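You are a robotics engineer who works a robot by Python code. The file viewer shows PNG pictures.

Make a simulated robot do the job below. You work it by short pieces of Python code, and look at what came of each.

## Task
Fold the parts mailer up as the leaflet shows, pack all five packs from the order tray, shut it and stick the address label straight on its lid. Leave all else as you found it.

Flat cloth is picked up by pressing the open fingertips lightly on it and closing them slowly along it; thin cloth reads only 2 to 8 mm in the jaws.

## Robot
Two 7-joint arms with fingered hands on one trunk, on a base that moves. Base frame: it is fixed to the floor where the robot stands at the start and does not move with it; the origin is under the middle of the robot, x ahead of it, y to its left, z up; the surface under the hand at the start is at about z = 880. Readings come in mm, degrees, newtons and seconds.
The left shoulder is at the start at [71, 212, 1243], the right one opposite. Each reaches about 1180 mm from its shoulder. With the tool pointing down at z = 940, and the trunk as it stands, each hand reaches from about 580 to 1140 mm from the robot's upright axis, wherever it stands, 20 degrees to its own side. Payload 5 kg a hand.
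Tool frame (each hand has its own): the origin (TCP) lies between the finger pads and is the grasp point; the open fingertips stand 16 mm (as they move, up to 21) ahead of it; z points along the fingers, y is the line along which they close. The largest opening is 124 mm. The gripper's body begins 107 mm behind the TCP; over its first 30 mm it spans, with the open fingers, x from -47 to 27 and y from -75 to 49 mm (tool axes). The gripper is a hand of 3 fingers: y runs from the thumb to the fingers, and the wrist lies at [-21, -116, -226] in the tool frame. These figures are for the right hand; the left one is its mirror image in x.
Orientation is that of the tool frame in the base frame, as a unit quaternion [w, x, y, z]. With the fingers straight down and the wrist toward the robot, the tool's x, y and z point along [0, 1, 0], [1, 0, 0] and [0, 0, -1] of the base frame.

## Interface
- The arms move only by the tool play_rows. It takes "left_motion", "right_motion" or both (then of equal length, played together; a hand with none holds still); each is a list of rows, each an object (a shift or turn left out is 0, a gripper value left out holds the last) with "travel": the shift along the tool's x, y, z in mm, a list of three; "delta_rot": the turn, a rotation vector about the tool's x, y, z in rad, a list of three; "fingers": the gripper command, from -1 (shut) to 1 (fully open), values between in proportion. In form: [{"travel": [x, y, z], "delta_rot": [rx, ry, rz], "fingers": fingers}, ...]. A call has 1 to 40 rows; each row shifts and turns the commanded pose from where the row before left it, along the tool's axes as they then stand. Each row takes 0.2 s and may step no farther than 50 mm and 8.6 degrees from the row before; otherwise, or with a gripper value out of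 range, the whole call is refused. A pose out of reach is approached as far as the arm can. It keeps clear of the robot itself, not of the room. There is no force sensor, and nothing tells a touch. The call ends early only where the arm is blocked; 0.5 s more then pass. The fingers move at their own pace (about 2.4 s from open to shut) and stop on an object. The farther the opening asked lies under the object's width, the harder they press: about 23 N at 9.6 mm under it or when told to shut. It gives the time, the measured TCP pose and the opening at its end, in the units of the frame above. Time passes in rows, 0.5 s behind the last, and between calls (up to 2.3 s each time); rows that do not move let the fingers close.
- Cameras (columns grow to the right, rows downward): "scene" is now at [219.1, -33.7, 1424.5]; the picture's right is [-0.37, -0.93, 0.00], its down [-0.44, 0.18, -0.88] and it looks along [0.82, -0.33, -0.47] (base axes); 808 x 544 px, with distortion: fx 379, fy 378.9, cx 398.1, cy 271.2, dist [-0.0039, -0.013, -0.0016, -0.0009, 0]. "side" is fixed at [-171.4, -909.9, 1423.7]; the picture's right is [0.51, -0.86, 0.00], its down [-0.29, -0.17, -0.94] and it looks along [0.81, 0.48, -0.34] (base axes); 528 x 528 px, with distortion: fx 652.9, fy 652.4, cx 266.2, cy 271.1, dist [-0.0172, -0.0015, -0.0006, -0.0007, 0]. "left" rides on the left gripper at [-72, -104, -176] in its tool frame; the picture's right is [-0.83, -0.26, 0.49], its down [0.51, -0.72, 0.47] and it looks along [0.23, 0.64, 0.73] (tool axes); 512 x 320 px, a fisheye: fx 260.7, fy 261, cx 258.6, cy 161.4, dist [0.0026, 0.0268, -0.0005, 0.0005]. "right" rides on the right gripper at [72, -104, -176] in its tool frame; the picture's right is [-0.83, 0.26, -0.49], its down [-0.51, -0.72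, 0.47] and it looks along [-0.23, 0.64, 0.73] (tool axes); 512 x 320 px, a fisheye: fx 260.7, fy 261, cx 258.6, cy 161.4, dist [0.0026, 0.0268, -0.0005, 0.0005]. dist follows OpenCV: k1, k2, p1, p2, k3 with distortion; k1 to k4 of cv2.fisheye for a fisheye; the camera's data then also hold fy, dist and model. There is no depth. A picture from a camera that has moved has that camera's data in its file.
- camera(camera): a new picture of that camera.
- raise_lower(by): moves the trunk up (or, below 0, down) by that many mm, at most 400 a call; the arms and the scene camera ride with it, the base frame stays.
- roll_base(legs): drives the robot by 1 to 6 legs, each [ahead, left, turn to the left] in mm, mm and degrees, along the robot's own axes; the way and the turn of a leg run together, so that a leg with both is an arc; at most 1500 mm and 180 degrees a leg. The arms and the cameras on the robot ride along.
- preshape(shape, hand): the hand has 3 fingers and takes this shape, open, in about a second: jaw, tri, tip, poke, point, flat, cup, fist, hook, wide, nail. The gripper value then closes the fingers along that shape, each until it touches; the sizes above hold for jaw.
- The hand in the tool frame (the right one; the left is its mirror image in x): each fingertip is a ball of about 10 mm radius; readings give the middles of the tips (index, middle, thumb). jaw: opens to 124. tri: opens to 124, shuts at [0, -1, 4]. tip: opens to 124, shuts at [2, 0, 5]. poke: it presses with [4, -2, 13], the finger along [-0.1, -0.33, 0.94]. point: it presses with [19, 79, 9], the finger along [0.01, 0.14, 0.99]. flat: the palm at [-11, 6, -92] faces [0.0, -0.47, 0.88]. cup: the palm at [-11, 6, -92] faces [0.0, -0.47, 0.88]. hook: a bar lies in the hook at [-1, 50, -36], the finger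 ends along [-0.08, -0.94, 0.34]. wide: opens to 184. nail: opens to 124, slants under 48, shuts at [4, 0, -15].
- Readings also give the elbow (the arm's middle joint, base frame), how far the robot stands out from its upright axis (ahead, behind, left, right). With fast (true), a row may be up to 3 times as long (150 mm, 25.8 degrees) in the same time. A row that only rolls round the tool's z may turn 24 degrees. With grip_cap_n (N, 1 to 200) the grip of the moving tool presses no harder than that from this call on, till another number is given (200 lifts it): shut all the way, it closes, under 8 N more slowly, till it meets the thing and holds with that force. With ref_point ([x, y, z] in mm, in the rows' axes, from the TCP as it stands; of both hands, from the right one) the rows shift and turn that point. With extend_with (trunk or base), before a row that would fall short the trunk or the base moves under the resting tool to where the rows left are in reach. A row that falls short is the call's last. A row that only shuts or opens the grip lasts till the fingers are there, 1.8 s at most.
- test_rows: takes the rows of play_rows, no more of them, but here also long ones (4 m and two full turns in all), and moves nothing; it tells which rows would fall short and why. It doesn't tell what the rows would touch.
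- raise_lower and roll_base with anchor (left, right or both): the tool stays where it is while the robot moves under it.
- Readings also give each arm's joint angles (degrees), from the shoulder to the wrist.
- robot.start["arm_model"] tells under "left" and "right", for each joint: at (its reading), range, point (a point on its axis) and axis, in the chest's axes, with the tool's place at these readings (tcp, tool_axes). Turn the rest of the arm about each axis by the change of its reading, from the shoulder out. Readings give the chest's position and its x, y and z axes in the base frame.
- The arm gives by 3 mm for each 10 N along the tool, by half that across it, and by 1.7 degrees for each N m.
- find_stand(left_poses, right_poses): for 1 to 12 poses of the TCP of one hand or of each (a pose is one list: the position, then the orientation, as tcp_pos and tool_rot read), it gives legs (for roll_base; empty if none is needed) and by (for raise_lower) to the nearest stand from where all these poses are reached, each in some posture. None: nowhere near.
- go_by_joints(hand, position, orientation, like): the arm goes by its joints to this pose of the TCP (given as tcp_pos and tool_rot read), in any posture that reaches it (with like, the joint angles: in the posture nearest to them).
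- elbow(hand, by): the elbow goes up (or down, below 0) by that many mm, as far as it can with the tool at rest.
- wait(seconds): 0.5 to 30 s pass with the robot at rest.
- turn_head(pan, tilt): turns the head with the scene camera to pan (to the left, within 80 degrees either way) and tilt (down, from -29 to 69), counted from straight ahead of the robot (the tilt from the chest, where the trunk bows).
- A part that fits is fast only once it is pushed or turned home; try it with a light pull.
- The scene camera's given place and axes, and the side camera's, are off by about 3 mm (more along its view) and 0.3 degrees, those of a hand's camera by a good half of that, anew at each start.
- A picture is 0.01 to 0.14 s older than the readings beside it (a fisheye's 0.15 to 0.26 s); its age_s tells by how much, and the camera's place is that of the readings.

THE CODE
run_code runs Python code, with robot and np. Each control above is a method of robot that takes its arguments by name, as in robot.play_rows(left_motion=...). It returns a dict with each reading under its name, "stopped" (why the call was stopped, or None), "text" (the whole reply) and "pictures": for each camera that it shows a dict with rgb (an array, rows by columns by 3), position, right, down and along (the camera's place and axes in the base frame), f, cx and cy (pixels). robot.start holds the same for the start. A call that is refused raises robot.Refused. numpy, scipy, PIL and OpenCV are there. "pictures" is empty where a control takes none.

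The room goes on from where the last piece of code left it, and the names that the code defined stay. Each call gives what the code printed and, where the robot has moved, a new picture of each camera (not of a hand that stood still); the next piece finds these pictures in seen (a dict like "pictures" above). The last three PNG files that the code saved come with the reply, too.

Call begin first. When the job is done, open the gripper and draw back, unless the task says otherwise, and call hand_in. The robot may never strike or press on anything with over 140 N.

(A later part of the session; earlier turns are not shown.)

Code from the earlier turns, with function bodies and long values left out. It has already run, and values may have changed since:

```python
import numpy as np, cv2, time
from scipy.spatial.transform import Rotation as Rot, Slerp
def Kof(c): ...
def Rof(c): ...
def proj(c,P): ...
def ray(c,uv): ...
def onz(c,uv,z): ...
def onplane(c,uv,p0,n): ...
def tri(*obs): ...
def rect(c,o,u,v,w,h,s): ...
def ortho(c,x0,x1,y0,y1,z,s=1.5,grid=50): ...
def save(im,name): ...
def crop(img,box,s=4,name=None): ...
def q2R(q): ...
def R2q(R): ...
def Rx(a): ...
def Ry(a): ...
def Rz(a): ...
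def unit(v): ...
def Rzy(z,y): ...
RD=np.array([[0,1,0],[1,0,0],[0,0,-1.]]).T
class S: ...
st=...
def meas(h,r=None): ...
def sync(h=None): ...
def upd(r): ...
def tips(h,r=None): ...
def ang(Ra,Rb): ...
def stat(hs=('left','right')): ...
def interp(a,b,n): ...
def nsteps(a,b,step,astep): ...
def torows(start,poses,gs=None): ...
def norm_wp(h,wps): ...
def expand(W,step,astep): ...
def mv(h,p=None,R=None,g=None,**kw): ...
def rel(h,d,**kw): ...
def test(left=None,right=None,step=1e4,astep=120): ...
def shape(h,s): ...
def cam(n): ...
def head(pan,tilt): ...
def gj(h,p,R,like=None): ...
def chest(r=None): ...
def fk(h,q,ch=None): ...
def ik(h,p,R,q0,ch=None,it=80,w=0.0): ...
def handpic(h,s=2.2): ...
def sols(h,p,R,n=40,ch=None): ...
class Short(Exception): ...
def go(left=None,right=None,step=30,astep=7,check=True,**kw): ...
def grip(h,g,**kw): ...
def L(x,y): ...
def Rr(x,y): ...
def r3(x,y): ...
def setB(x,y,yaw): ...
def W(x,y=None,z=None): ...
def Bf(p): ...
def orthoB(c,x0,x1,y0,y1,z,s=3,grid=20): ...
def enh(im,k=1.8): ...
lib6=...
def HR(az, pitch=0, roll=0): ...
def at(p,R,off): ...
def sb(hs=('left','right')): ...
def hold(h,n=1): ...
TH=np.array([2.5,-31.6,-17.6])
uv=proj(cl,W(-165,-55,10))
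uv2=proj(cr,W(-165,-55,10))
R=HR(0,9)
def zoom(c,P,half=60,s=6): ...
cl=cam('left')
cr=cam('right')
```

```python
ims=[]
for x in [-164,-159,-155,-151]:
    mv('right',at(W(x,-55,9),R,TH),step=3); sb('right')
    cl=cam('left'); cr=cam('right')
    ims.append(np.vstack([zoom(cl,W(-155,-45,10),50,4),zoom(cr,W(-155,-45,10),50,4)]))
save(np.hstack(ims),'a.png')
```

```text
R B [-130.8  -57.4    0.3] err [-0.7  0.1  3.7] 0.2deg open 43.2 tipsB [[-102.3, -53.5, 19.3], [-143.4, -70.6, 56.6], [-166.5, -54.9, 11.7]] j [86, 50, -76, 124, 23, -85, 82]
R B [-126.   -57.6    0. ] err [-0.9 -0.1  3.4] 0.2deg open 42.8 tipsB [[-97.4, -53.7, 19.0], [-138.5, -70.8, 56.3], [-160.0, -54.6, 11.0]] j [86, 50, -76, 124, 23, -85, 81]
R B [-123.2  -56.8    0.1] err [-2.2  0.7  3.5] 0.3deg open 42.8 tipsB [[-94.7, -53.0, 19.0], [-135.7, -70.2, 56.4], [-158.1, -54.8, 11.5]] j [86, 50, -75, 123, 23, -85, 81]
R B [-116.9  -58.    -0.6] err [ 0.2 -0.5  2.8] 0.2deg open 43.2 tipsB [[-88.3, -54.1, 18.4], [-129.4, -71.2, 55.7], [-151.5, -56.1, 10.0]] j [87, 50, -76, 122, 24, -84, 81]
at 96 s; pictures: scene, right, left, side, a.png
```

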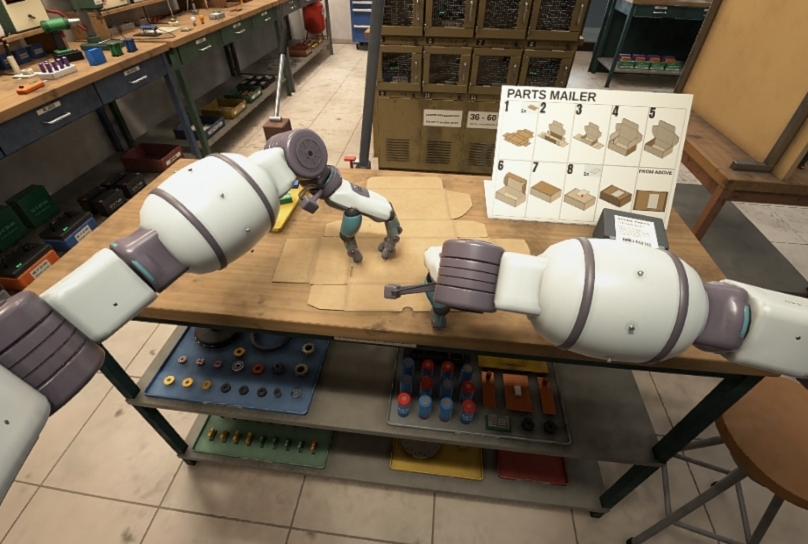

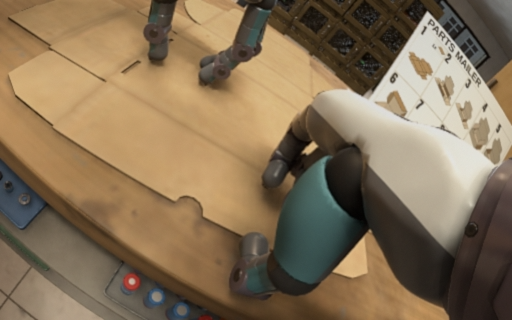

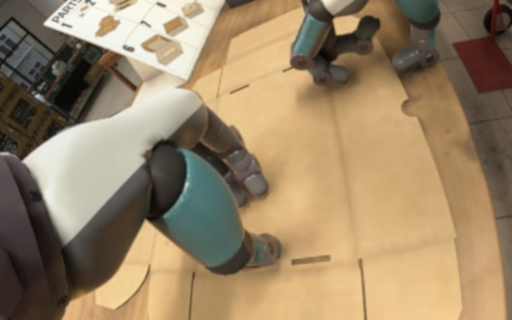

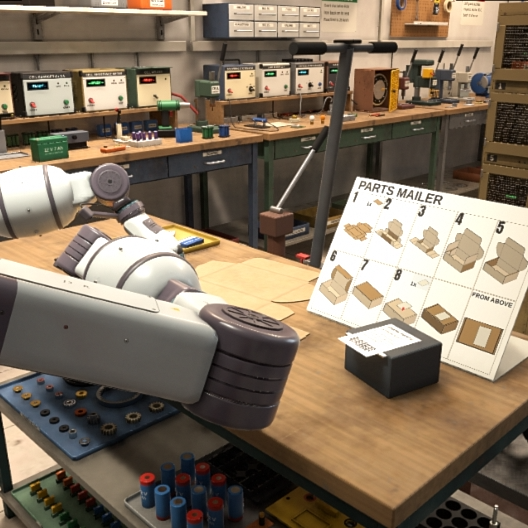

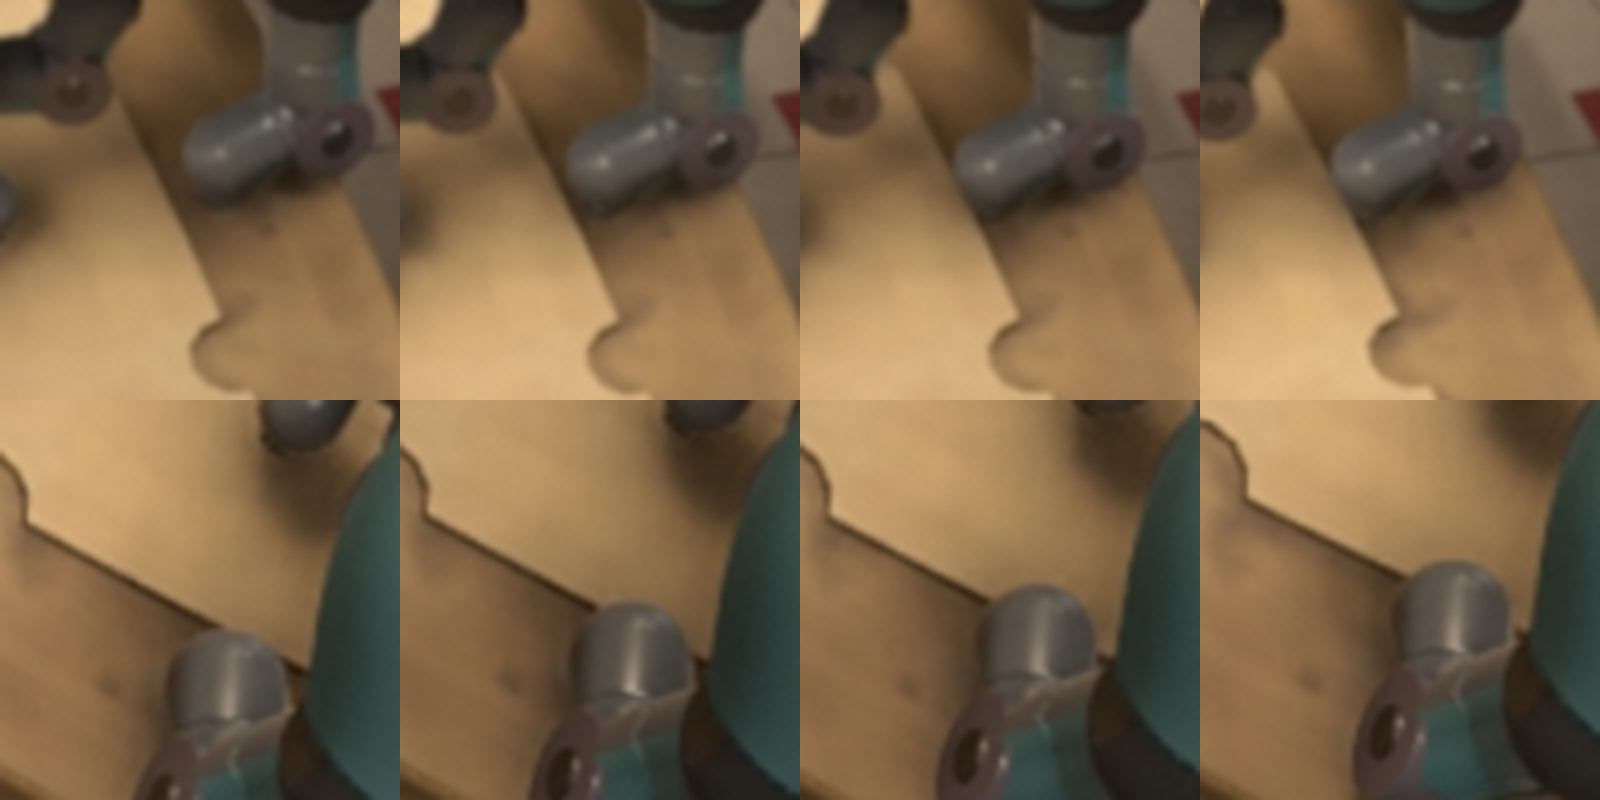

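```python
ims=[]
for x,z in [(-150.5,14),(-149.5,20),(-147,30)]:
    mv('right',at(W(x,-55,z),R,TH),step=3); sb('right')
    cl=cam('left'); cr=cam('right')
    ims.append(np.vstack([zoom(cl,W(-150,-35,10),60,4),zoom(cr,W(-150,-35,10),60,4)]))
save(np.hstack(ims),'a.png')
```

```text
R B [-115.8  -57.1    1. ] err [ 0.7  0.4 -0.6] 0.1deg open 42.6 tipsB [[-87.3, -53.3, 20.1], [-128.5, -70.4, 57.2], [-150.3, -54.3, 11.7]] j [87, 50, -76, 122, 23, -84, 81]
R B [-114.4  -58.1    7.4] err [ 1.1 -0.6 -0.2] 0.1deg open 42.9 tipsB [[-85.9, -54.2, 26.5], [-127.1, -71.3, 63.6], [-148.7, -55.0, 19.5]] j [87, 50, -76, 122, 24, -84, 81]
R B [-112.3  -57.5   15.9] err [ 0.8 -0.  -1.7] 0.2deg open 43.0 tipsB [[-83.8, -53.6, 35.0], [-125.1, -70.7, 72.1], [-146.6, -54.4, 27.9]] j [88, 49, -75, 122, 25, -85, 80]
at 99 s; pictures: scene, right, side, a.png
```

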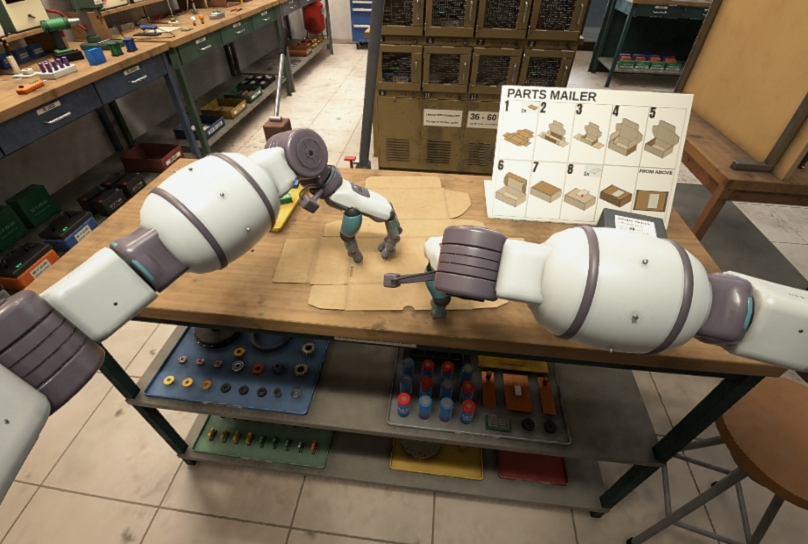

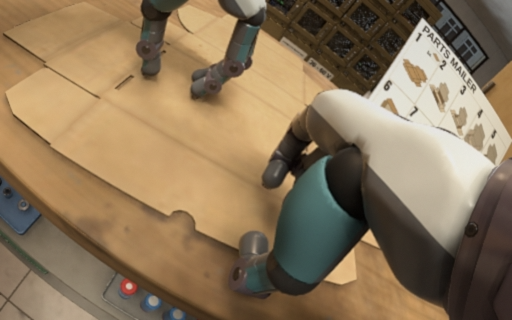

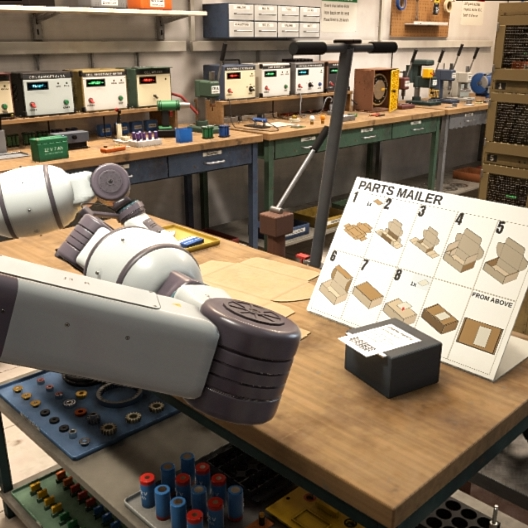

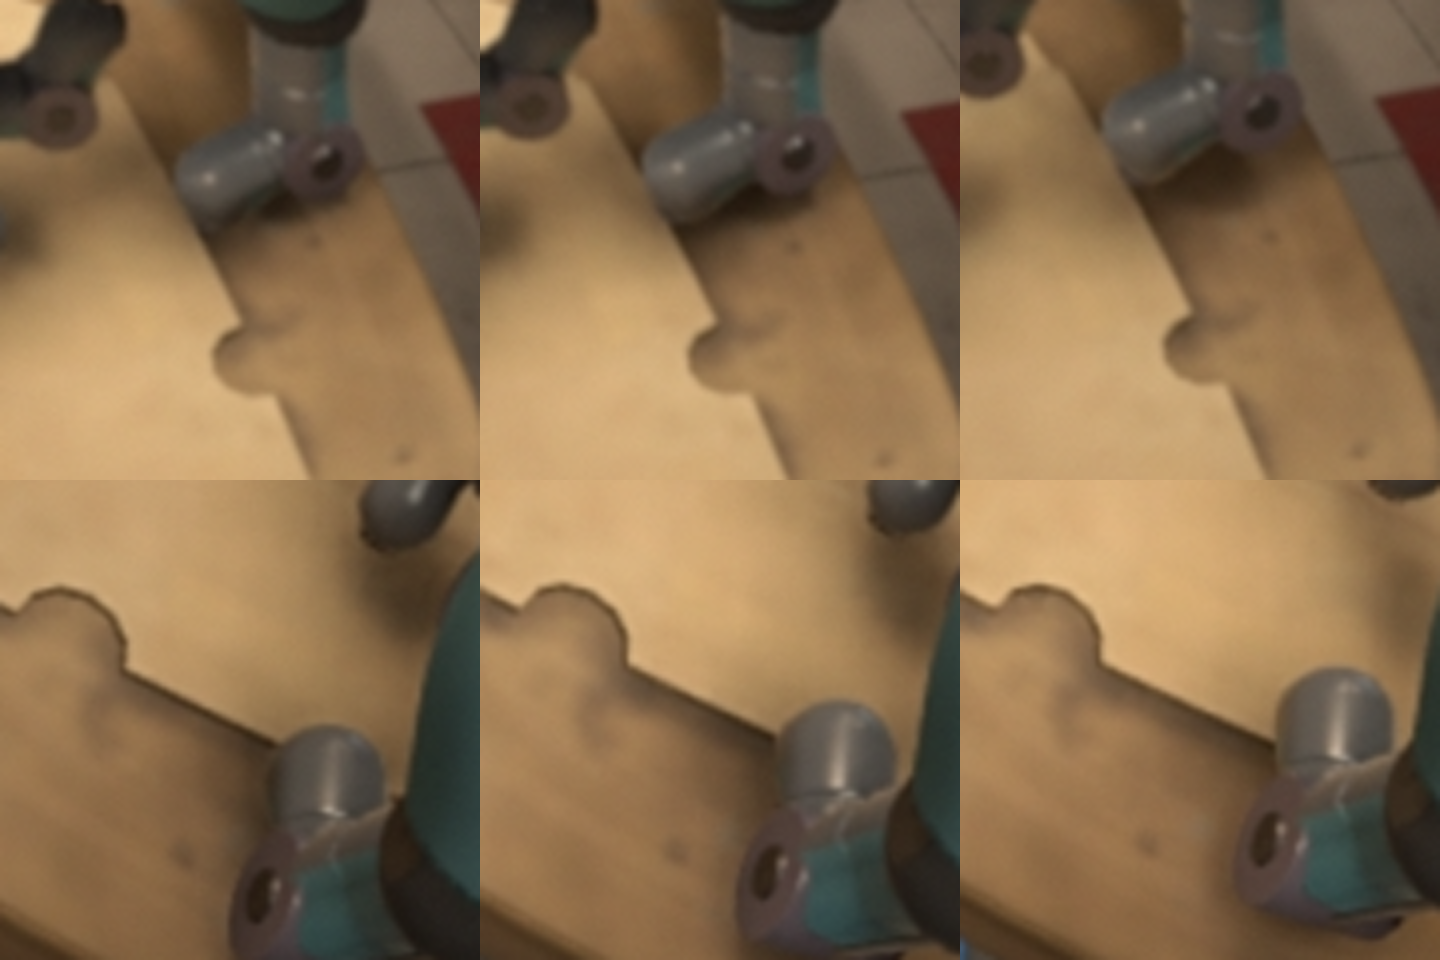

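```python
lib7 = r'''
from scipy.optimize import least_squares
from scipy.ndimage import map_coordinates
TT=2.5
def _m(p): return [(x,-y) for x,y in p]
_earB=[(79.5,117),(79.5,186),(83,189.5),(132,189.5),(144,164),(147,117)]
_earF=[(-x,y) for x,y in _earB]
_wing=[(151,109.5),(153,120),(158,130),(166,140),(187,155),(217,171),(272,171),(293,109.5)]
_side=[(-78,120.5),(-78,193.5),(78,193.5),(78,120.5)]
_strip=[(-74,193.5),(-74,201),(74,201),(74,193.5)]
_inner=[(-74,201),(-71,272),(71,272),(74,201)]
PAN={'base':(None,None,None,[(-76.5,-120.5),(-76.5,120.5),(76.5,120.5),(76.5,-120.5)]),
 'front':('base',(-76.5,0),(0,1,0),[(-76.5,-117),(-150,-117),(-150,-11),(-142,-8),(-139,0),(-142,8),(-150,11),(-150,117),(-76.5,117)]),
 'back':('base',(76.5,0),(0,-1,0),[(76.5,-117),(150,-117),(150,117),(76.5,117)]),
 'eFL':('front',(0,117),(1,0,0),_earF),'eFR':('front',(0,-117),(-1,0,0),_m(_earF)),
 'eBL':('back',(0,117),(1,0,0),_earB),'eBR':('back',(0,-117),(-1,0,0),_m(_earB)),
 'lid':('back',(150,0),(0,-1,0),[(150,-109.5),(300,-109.5),(300,109.5),(150,109.5)]),
 'wL':('lid',(0,109.5),(1,0,0),_wing),'wR':('lid',(0,-109.5),(-1,0,0),_m(_wing)),
 'tuck':('lid',(300,0),(0,-1,0),[(300,-104),(348,-103),(361,-98),(366,-86),(366,86),(361,98),(348,103),(300,104)]),
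 'sL':('base',(0,120.5),(1,0,0),_side),'tL':('sL',(0,193.5),(1,0,0),_strip),'iL':('tL',(0,201),(1,0,0),_inner),
 'sR':('base',(0,-120.5),(-1,0,0),_m(_side)),'tR':('sR',(0,-193.5),(-1,0,0),_m(_strip)),'iR':('tR',(0,-201),(-1,0,0),_m(_inner))}
if not hasattr(st,'A'): st.A={k:0.0 for k in PAN if k!='base'}
def TP(name,A=None):
    A=st.A if A is None else {**st.A,**A}
    par,h,ax,_=PAN[name]
    if par is None: return np.eye(3),np.zeros(3)
    Rp,tp=TP(par,A); h=np.array([h[0],h[1],TT/2]); Rl=Rot.from_rotvec(np.array(ax,float)*np.radians(A[name])).as_matrix()
    return Rp@Rl, Rp@(h-Rl@h)+tp
def PB(name,xy,A=None,off=0.0):
    xy=np.array(xy,float); P=np.concatenate([xy,np.full(xy.shape[:-1]+(1,),TT/2+off)],-1); R,t=TP(name,A); return P@R.T+t
def dense(poly,closed=True,d=6):
    poly=np.array(poly,float); out=[]; n=len(poly)
    for i in range(n if closed else n-1):
        a,b=poly[i],poly[(i+1)%n]; k=max(1,int(np.linalg.norm(b-a)/d)); out+=[a+(b-a)*j/k for j in range(k)]
    out.append(poly[0] if closed else poly[-1]); return np.array(out)
SLOTS=[[(sx*25,sy*112),(sx*57,sy*112),(sx*57,sy*116.5),(sx*25,sy*116.5)] for sx in (1,-1) for sy in (1,-1)]
def overlay(c,box=None,s=3,A=None,names=None,col=(0,0,255),dots=True,gam=1.0):
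    h,w=c['rgb'].shape[:2]; box=box or (0,0,w,h); im=crop(c['rgb'],box,s).copy()
    if gam!=1: im=(255*(im/255.)**gam).astype(np.uint8)
    def draw(P,col):
        uv=(proj(c,W(P))-np.array(box[:2])+0.5)*s-0.5
        for u in uv:
            if abs(u[0])<5000 and abs(u[1])<5000: cv2.circle(im,(int(round(u[0])),int(round(u[1]))),1,col,-1)
    for k in (names if names is not None else PAN): draw(PB(k,dense(PAN[k][3]),A,TT/2*0.5),col)
    if names is None or 'base' in names:
        for sl in SLOTS: draw(PB('base',np.array(sl),A,TT/2),(255,0,0))
    return im
def boxaround(c,P,half):
    uv=proj(c,P); h,w=c['rgb'].shape[:2]; hx,hy=(half,half) if np.isscalar(half) else half
    x0=int(np.clip(uv[0]-hx,0,max(w-2*hx,0))); y0=int(np.clip(uv[1]-hy,0,max(h-2*hy,0))); return (x0,y0,x0+2*hx,y0+2*hy)
def zoom(c,P,half=60,s=6): return crop(c['rgb'],boxaround(c,P,half),s)
def fitpts(obs,free,pose=True,verbose=True):
    # obs: (camera, pixel, panel, flat xy)
    x0=np.r_[[st.Bp[0],st.Bp[1],st.Byaw] if pose else [],[st.A[k] for k in free]]
    def setx(x):
        if pose: setB(*x[:3]); x=x[3:]
        for k,v in zip(free,x): st.A[k]=float(v)
    def res(x):
        setx(x); return np.concatenate([proj(c,W(PB(n,xy,None,TT/4)))-np.array(uv) for c,uv,n,xy in obs])
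    r=least_squares(res,x0,loss='soft_l1',f_scale=1.5,diff_step=1e-5,x_scale=1.0); setx(r.x)
    if verbose: print('B',st.Bp[:2],round(st.Byaw,2),{k:round(st.A[k],1) for k in free},'res',res(r.x).reshape(-1,2).round(1).tolist())
def px(box,s,x,y,ox=0,oy=0): return (box[0]+(x-ox+.5)/s-.5,box[1]+(y-oy+.5)/s-.5)
'''
open('lib7.py','w').write(lib7); exec(lib7)
cs=cam('scene')
save(overlay(cl,(170,0,512,320),4),'a.png'); save(overlay(cr,(0,0,400,320),4),'b.png')
```

```text
at 99 s; pictures: a.png, b.png
```

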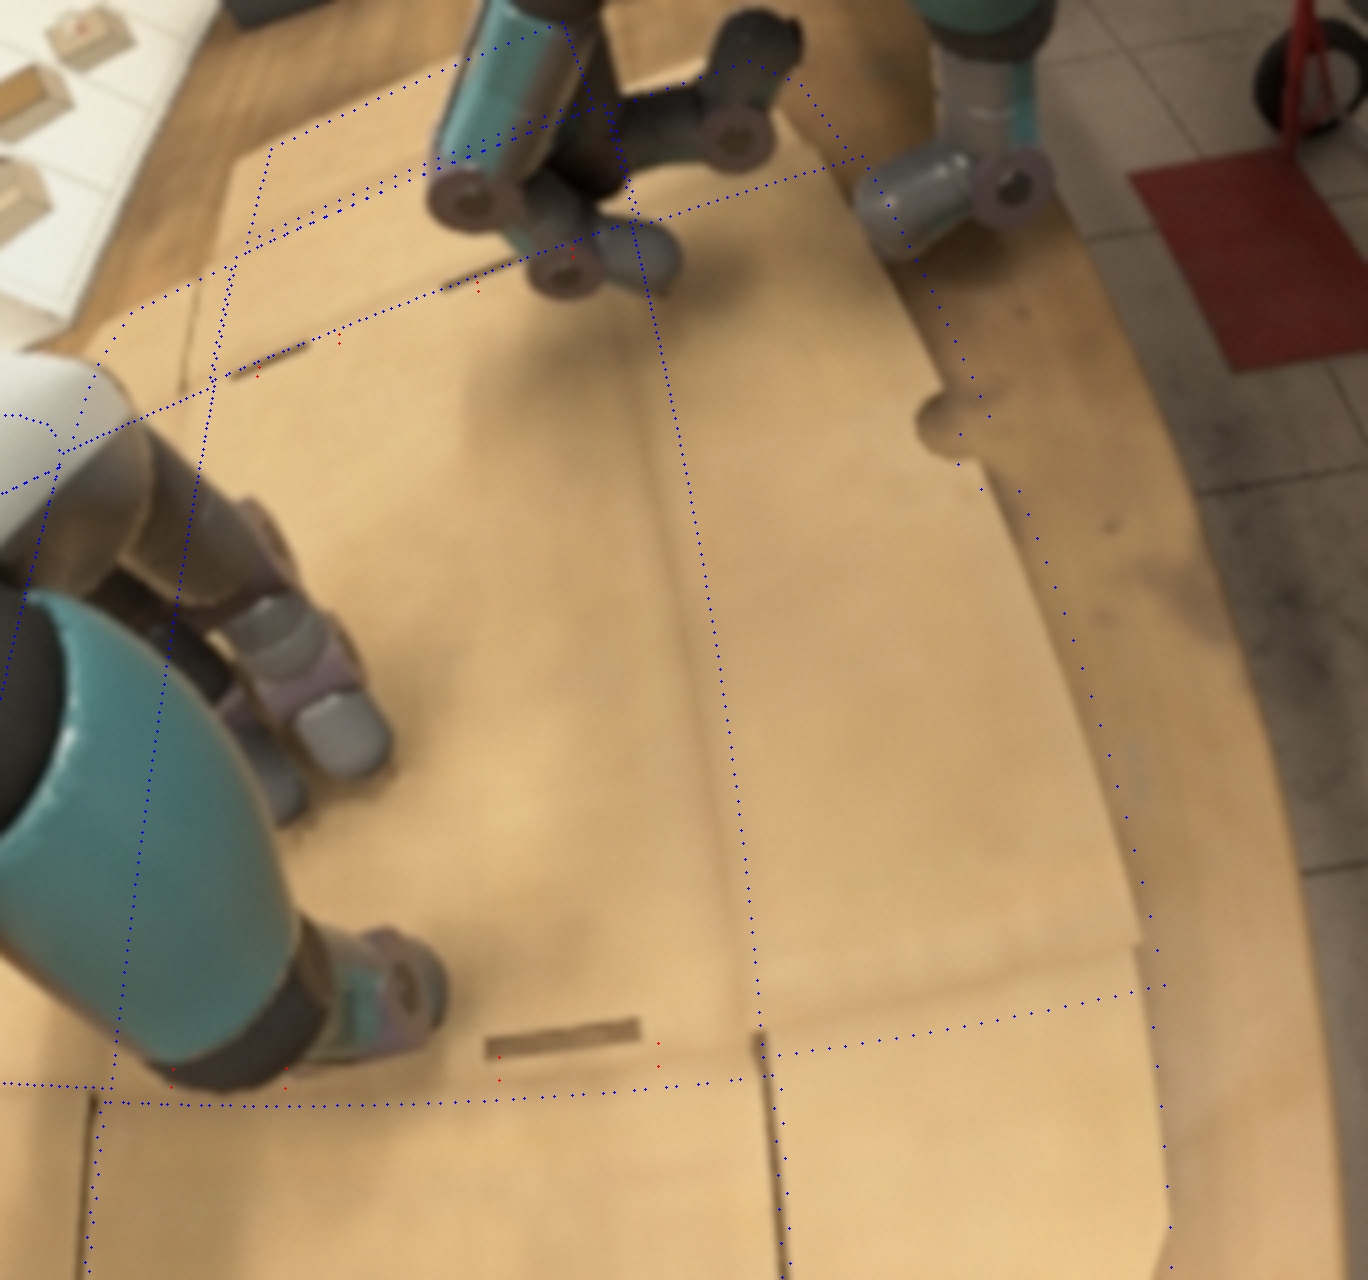

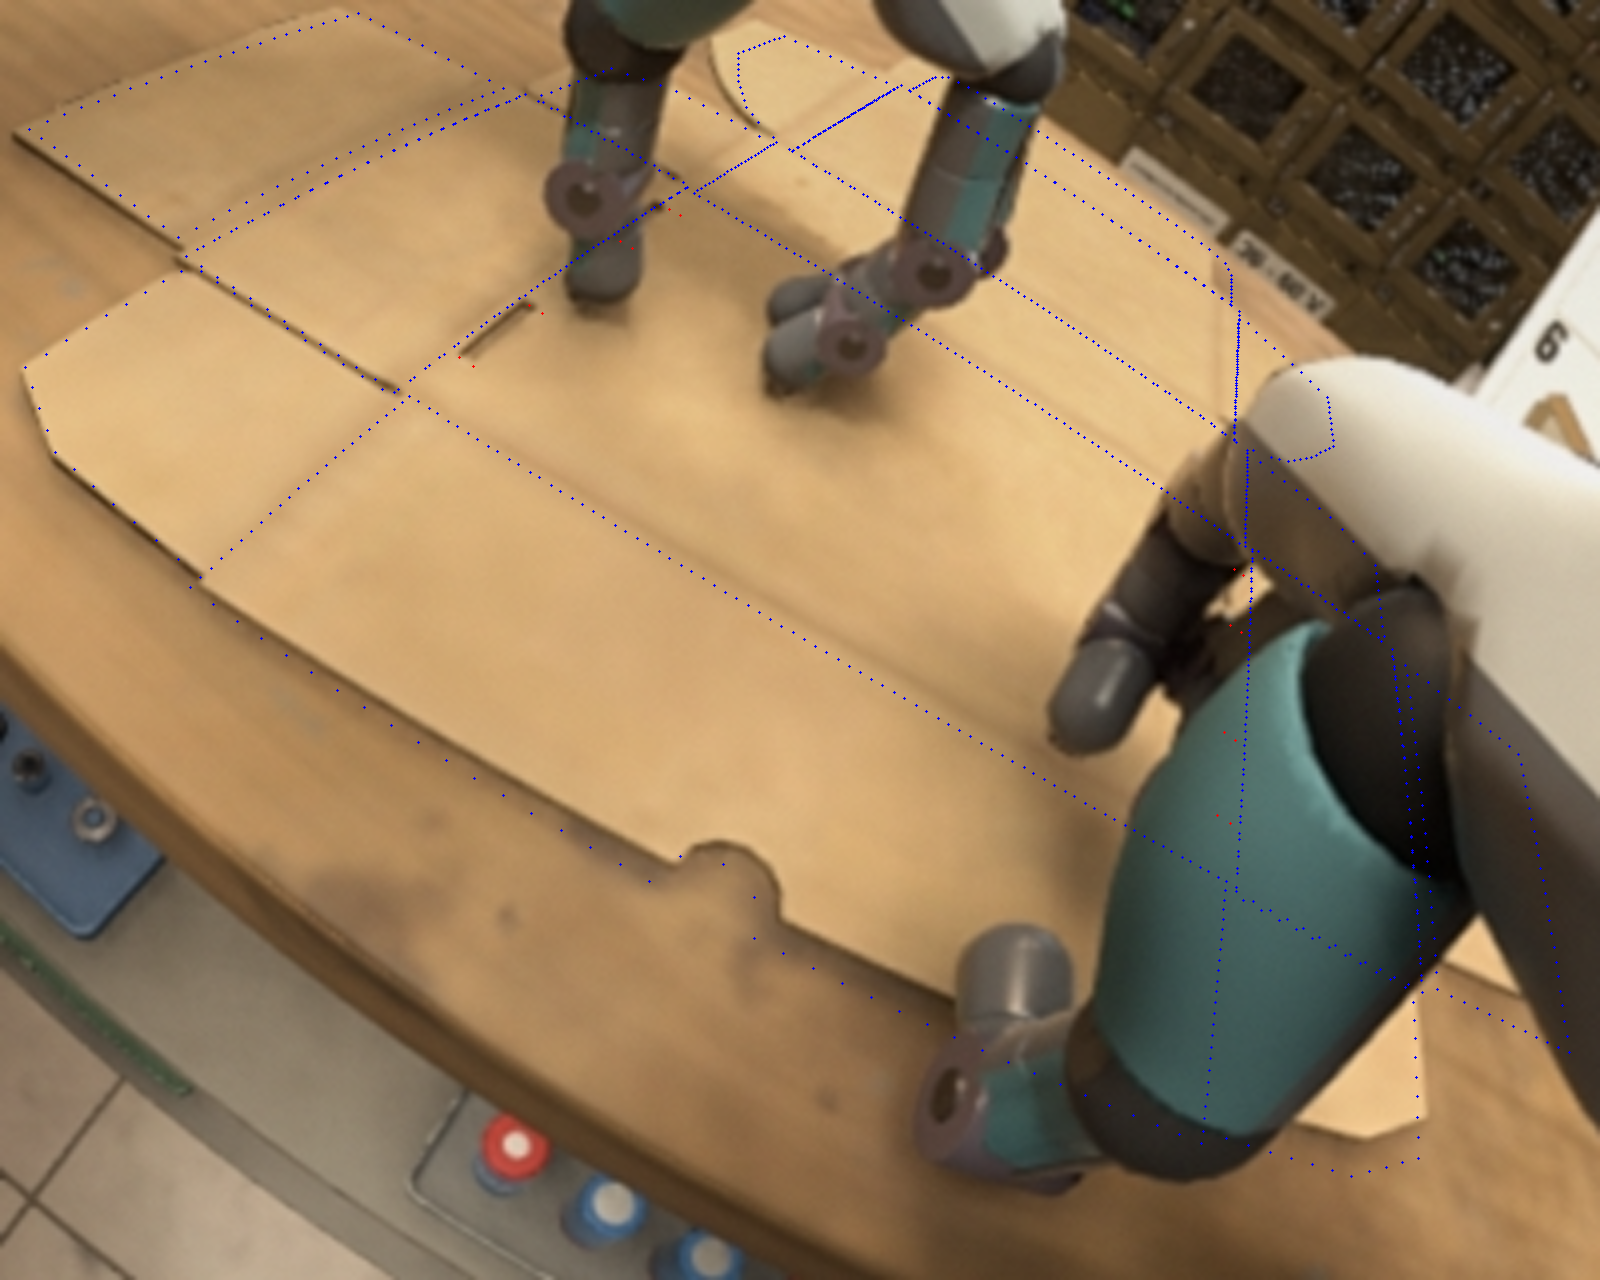

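```python
bl=(170,0); br=(0,0)
for n,a,b in [('notchR',(942,388),(782,917)),('notchL',(980,460),(675,862)),('cornerL',(1140,942),(203,588)),('slotLF0',(640,1028),(463,355)),('slotLF1',(486,1049),(528,305)),('earFL',(1170,1225),(55,455)),('cutL',(760,1035),(398,392))]:
    p,e=tri((cl,px(bl,4,*a)),(cr,px(br,4,*b))); print(n,Bf(p),e)
```

```text
notchR [-142.8  -15.9    5.9] [3.0, 3.0]
notchL [-144.5    6.7    7. ] [2.6, 2.6]
cornerL [-148.4  111.1    5. ] [2.7, 2.7]
slotLF0 [-57.2 112.1   6.9] [3.3, 3.3]
slotLF1 [-26.1 113.2   6. ] [3.3, 3.3]
earFL [-145.3  158.3    5.6] [2.2, 2.2]
cutL [-78.9 115.7   6. ] [2.9, 2.9]
at 99 s; pictures: none, as the robot has not moved
```

```python
mv('right',at(W(-150,-100,150),R,TH),R)
for p in [[400,-30,1380],[420,-30,1360]]:
    print(test(right=[([600,-200,1200],Rz(50)@RD),(p,Rz(85)@RD)],step=60,astep=10))
```

```text
every row is in reach
right fingertips at the last pose, as now bent (base frame): [[400.0, 1.0, 1395.0], [413.0, -35.0, 1437.0], [394.0, -62.0, 1397.0]]
every row is in reach
right fingertips at the last pose, as now bent (base frame): [[420.0, 1.0, 1375.0], [433.0, -35.0, 1417.0], [414.0, -62.0, 1377.0]]
at 100 s; pictures: scene, right, side
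```

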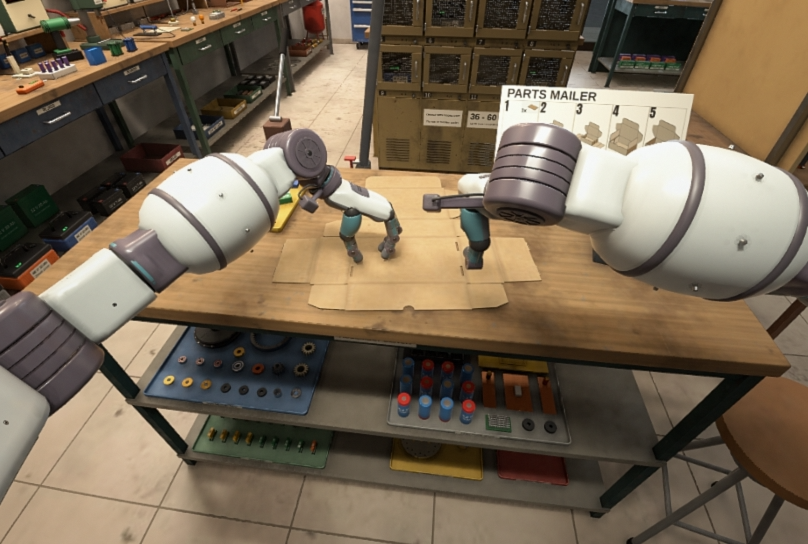

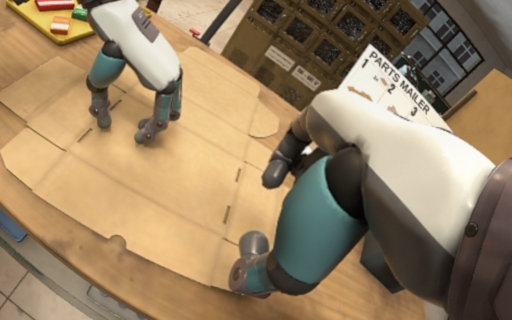

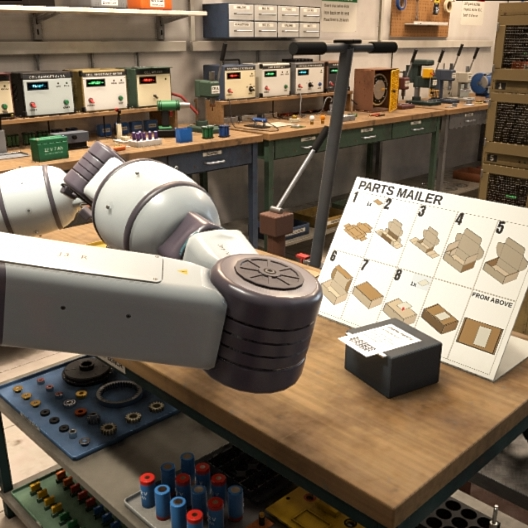

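```python
mv('left',W(0,75,60)); mv('left',W(-20,260,120),HR(-40))
cs=cam('scene'); o=cs['position']; d=unit([0.85,-0.1,-0.5])
Rv=Rzy(np.cross(-d,unit([0.1,0.85,0])),[0.1,0.85,0]); print(Rv.round(2))
p=o+d*175
go(right=[([600,-200,1200],Rz(50)@RD),(p,Rv)],step=40)
head(-7,30); stat('right')
ims=[]
for g in [-0.3,-0.8]:
    grip('right',g); r=st.last; print(g,r['right_opening'],r['right_fingertips'])
    c=cam('scene'); p,R_=meas('right'); s=9
    im=rect(c,p+R_@np.array([3,75,-55]),-R_[:,1],R_[:,2],160,70,s).copy()
    for t in r['right_fingertips']:
        cv2.circle(im,(int((75-t[1])*s),int((t[2]+55)*s)),3,(255,0,0),-1)
    for y in range(-80,71,10):
        for z in range(-50,11,10): cv2.drawMarker(im,(int((75-y)*s),int((z+55)*s)),(0,255,0),cv2.MARKER_CROSS,4 if z else 10,1)
    ims.append(im)
save(np.vstack(ims),'a.png')
```

```text
[[-0.9  0.1 -0.5]
 [ 0.1  1.   0.1]
 [ 0.5  0.  -0.9]]
R tcp [ 368.1  -28.2 1316. ] err [0.4 1.8 1. ] 0.3deg open 43.0 tips [[375.7, 2.2, 1330.4], [408.1, -36.7, 1358.7], [370.5, -60.7, 1332.4]] j [114, 44, -50, 125, 135, -80, 18] elb [433, -526, 1252]
-0.3 43.0 [[3.8, 31.1, -14.4], [-13.3, -3.8, -57.5], [3.1, -32.0, -17.3]]
-0.8 12.2 [[6.1, 15.7, -14.0], [-13.3, -3.8, -57.5], [3.0, -17.6, -17.2]]
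at 112 s; pictures: scene, right, left, side, a.png
```

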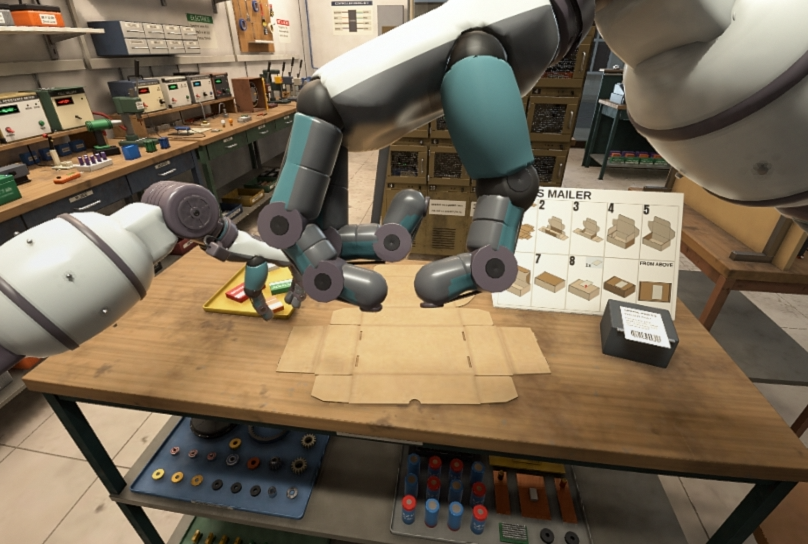

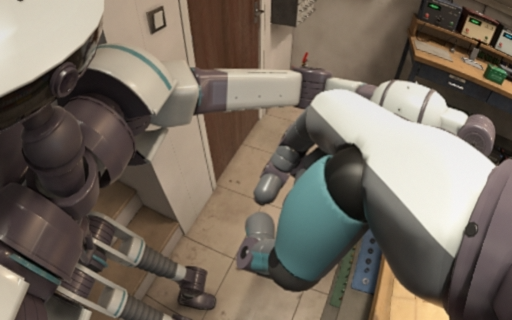

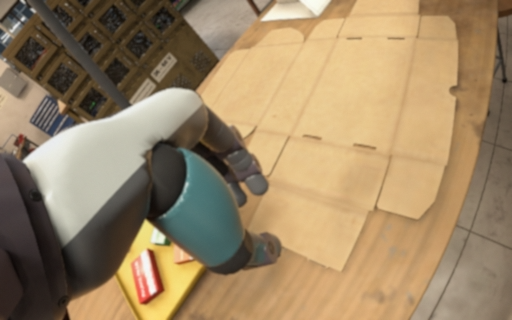

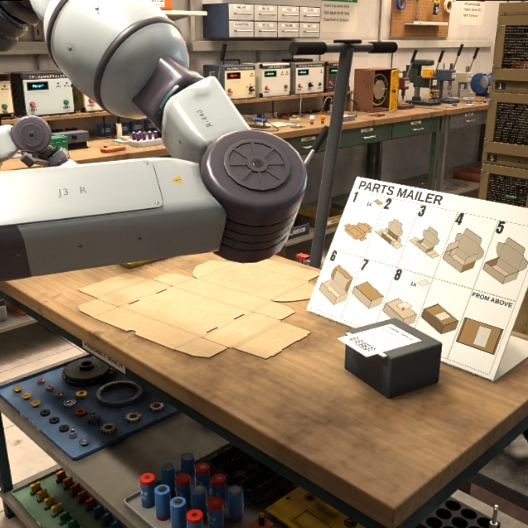

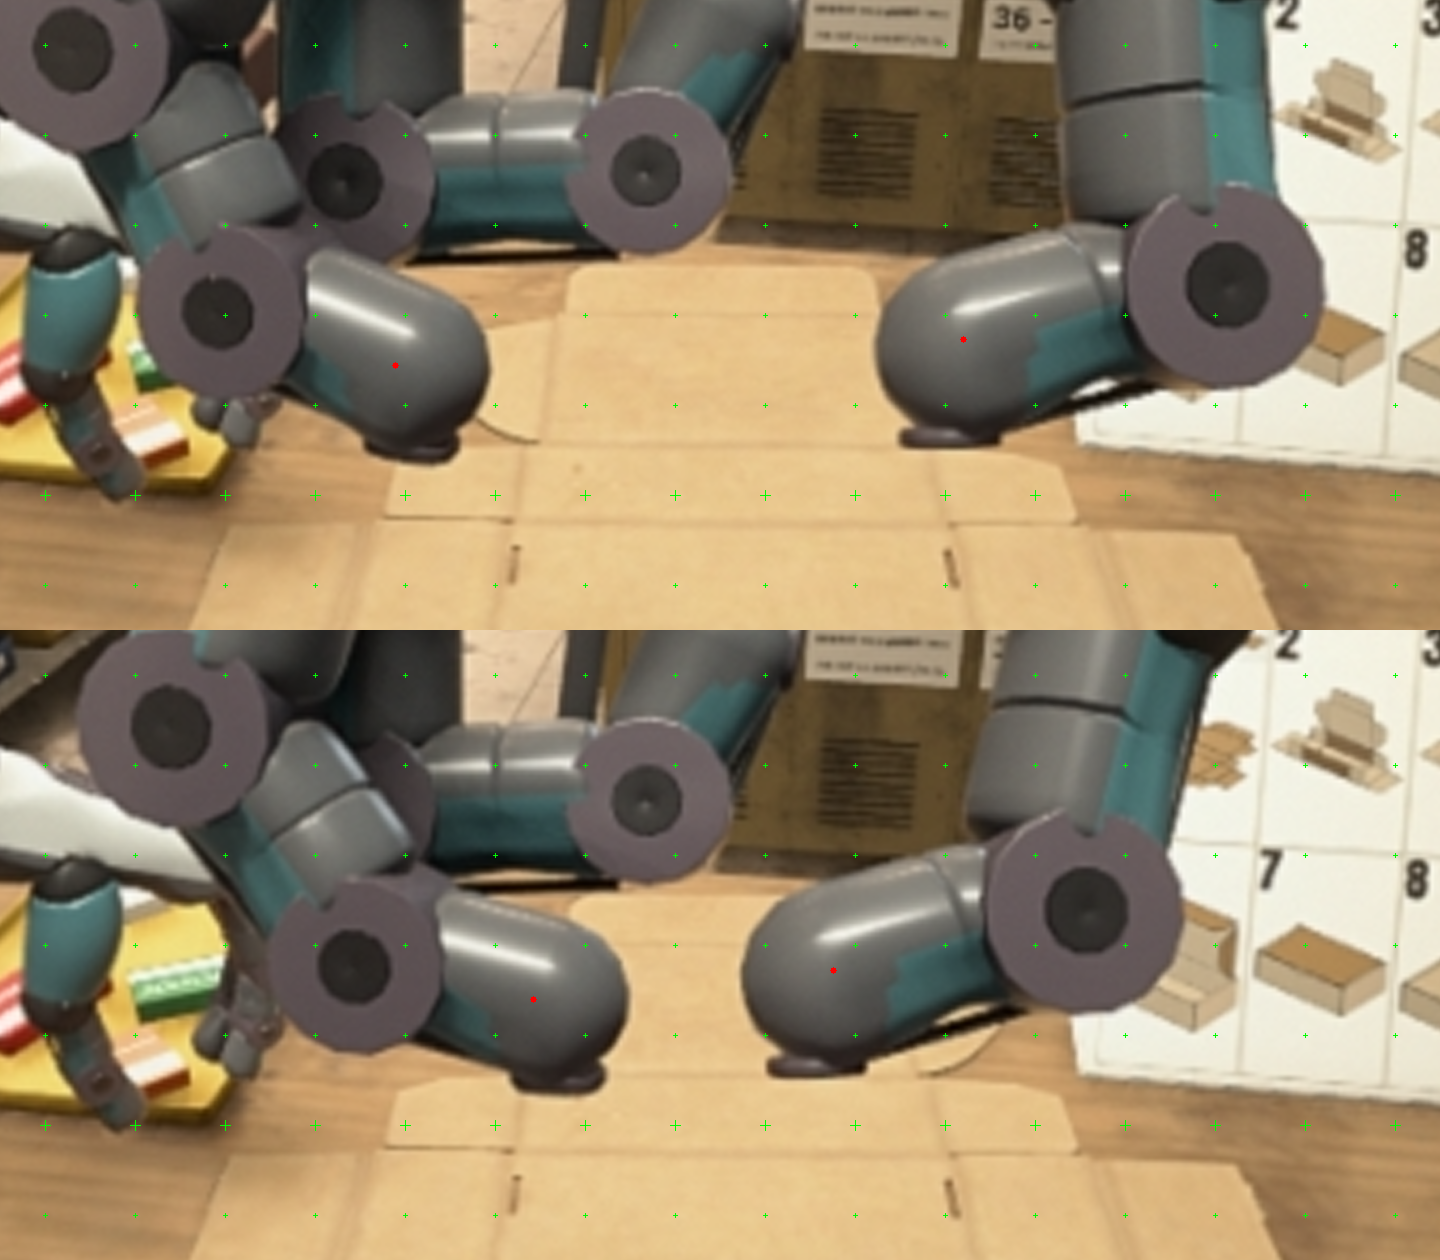

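```python
def nailpic(h,s=5.0,y0=80,y1=-80,z0=-50,z1=25):
    r=st.last; c=cam('scene'); p,R_=meas(h)
    im=rect(c,p+R_@np.array([3,y0,z0]),-R_[:,1],R_[:,2],y0-y1,z1-z0,s).copy()
    for t in r[h+'_fingertips']:
        cv2.circle(im,(int((y0-t[1])*s),int((t[2]-z0)*s)),3,(255,0,0),-1)
    for y in range(y1,y0+1,10):
        for z in range(z0,z1,10): cv2.drawMarker(im,(int((y0-y)*s),int((z-z0)*s)),(0,255,0),cv2.MARKER_CROSS,3 if z else 8,1)
    return im
ims=[]
for g in [-0.25,-0.2,-0.15,-0.1,-0.05,0.0]:
    grip('right',g); hold('right',2); r=st.last; print(g,r['right_opening'],r['right_fingertips'])
    im=nailpic('right'); cv2.putText(im,str(g),(350,30),0,1,(255,255,0),2); ims.append(im)
save(np.vstack([np.hstack(ims[i:i+2]) for i in (0,2,4)]),'a.png')
```

```text
-0.25 46.0 [[3.0, 32.9, -13.8], [-13.3, -3.8, -57.5], [3.8, -33.4, -15.9]]
-0.2 49.2 [[3.0, 34.4, -12.2], [-13.3, -3.8, -57.5], [2.7, -36.2, -15.0]]
-0.15 52.5 [[1.5, 37.4, -10.5], [-13.3, -3.8, -57.5], [1.9, -37.0, -11.9]]
-0.1 54.6 [[1.5, 36.4, -8.8], [-13.3, -3.8, -57.5], [2.3, -39.4, -9.7]]
-0.05 58.2 [[1.3, 38.4, -6.3], [-13.3, -3.8, -57.5], [0.9, -40.1, -7.5]]
0.0 61.6 [[1.4, 40.5, -4.4], [-13.3, -3.8, -57.5], [0.2, -41.3, -5.3]]
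at 118 s; pictures: scene, right, side, a.png
```

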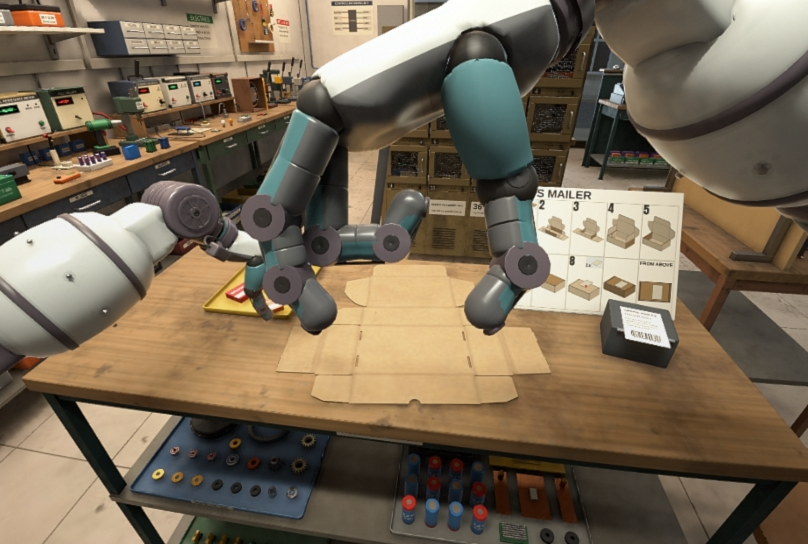

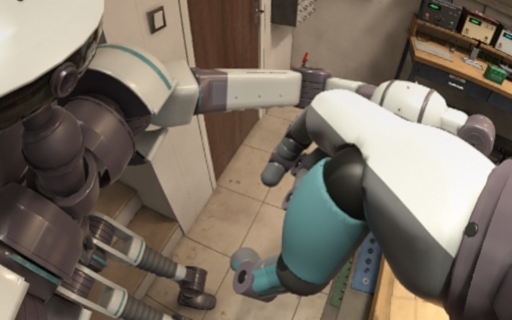

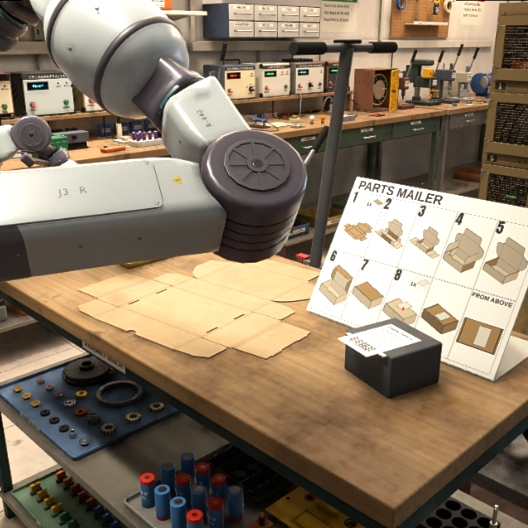

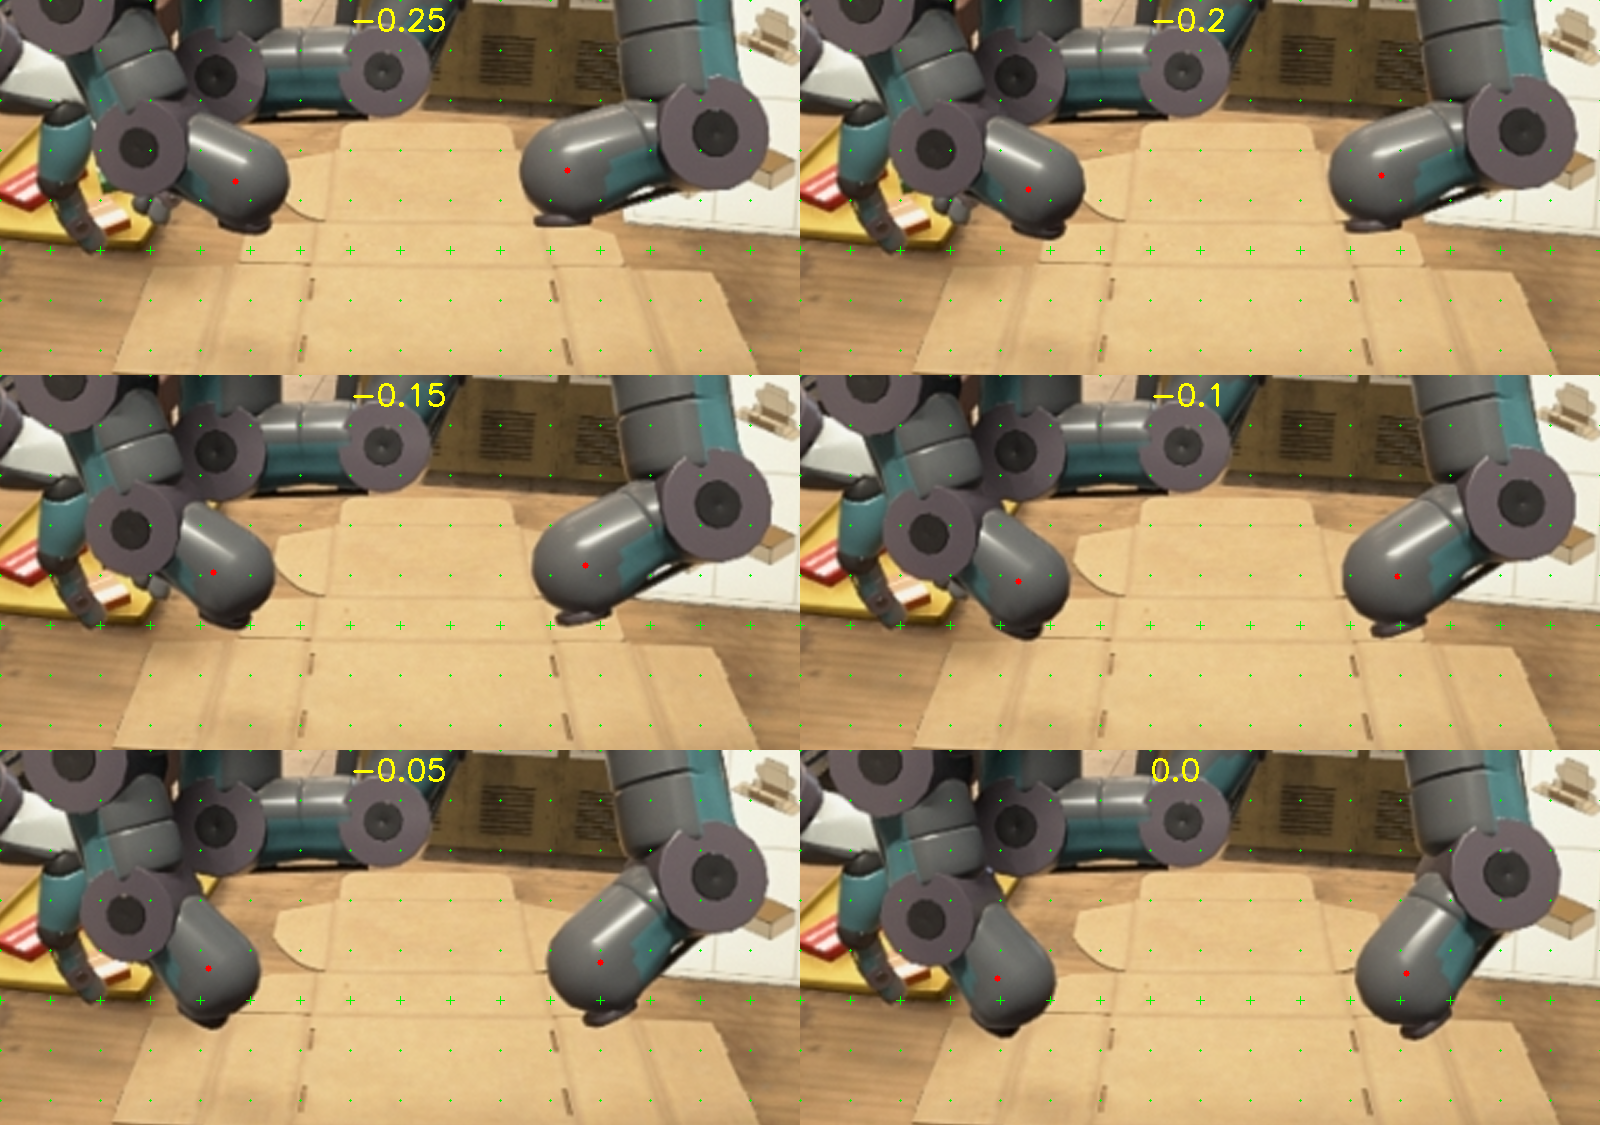

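```python
go(right=[([600,-230,1200],Rz(50)@RD,-0.1),(W(-120,-220,120),HR(10))],step=40)
head(-8,40)
CAL=[]
def snap(names=('scene','left','right','side')):
    return {n:cam(n) for n in names}
PS=[(-120,-220,90,0,0),(0,-220,70,35,0),(20,-170,60,80,0),(-30,-170,150,70,15),(-130,-150,60,-10,0),(60,-130,110,0,0),(-160,-230,200,20,20),(-40,-200,50,0,-15)]
for x,y,z,az,pt in PS:
    try:
        go(right=[(W(x,y,z),HR(az,pt))],left=[(W(x,-y,z),HR(-az,pt))],step=35)
    except Short as e: print(e); continue
    hold('right',1)
    s=snap(); CAL.append(s)
print(len(CAL)); sb()
save(np.vstack([np.hstack([CAL[i][h]['rgb'] for h in ('left','right') for i in (j,j+1)]) for j in range(0,len(CAL)-1,2)]),'a.png')
```

```text
8
L B [-38.1 200.6  48.9] err [ 1.9  0.6 -1.1] 0.5deg open 35.5 tipsB [[-11.9, 191.2, 37.1], [-12.8, 216.1, 36.0], [-67.4, 200.6, 52.5]] j [94, 32, -64, 89, 56, -85, 40]
R B [ -39.6 -200.3   49.4] err [ 0.4 -0.3 -0.6] 0.1deg open 55.7 tipsB [[-1.6, -198.2, 47.3], [-28.5, -213.6, 105.9], [-75.1, -199.8, 69.0]] j [94, 56, -67, 102, 61, -82, 52]
at 145 s; pictures: scene, right, left, side
```

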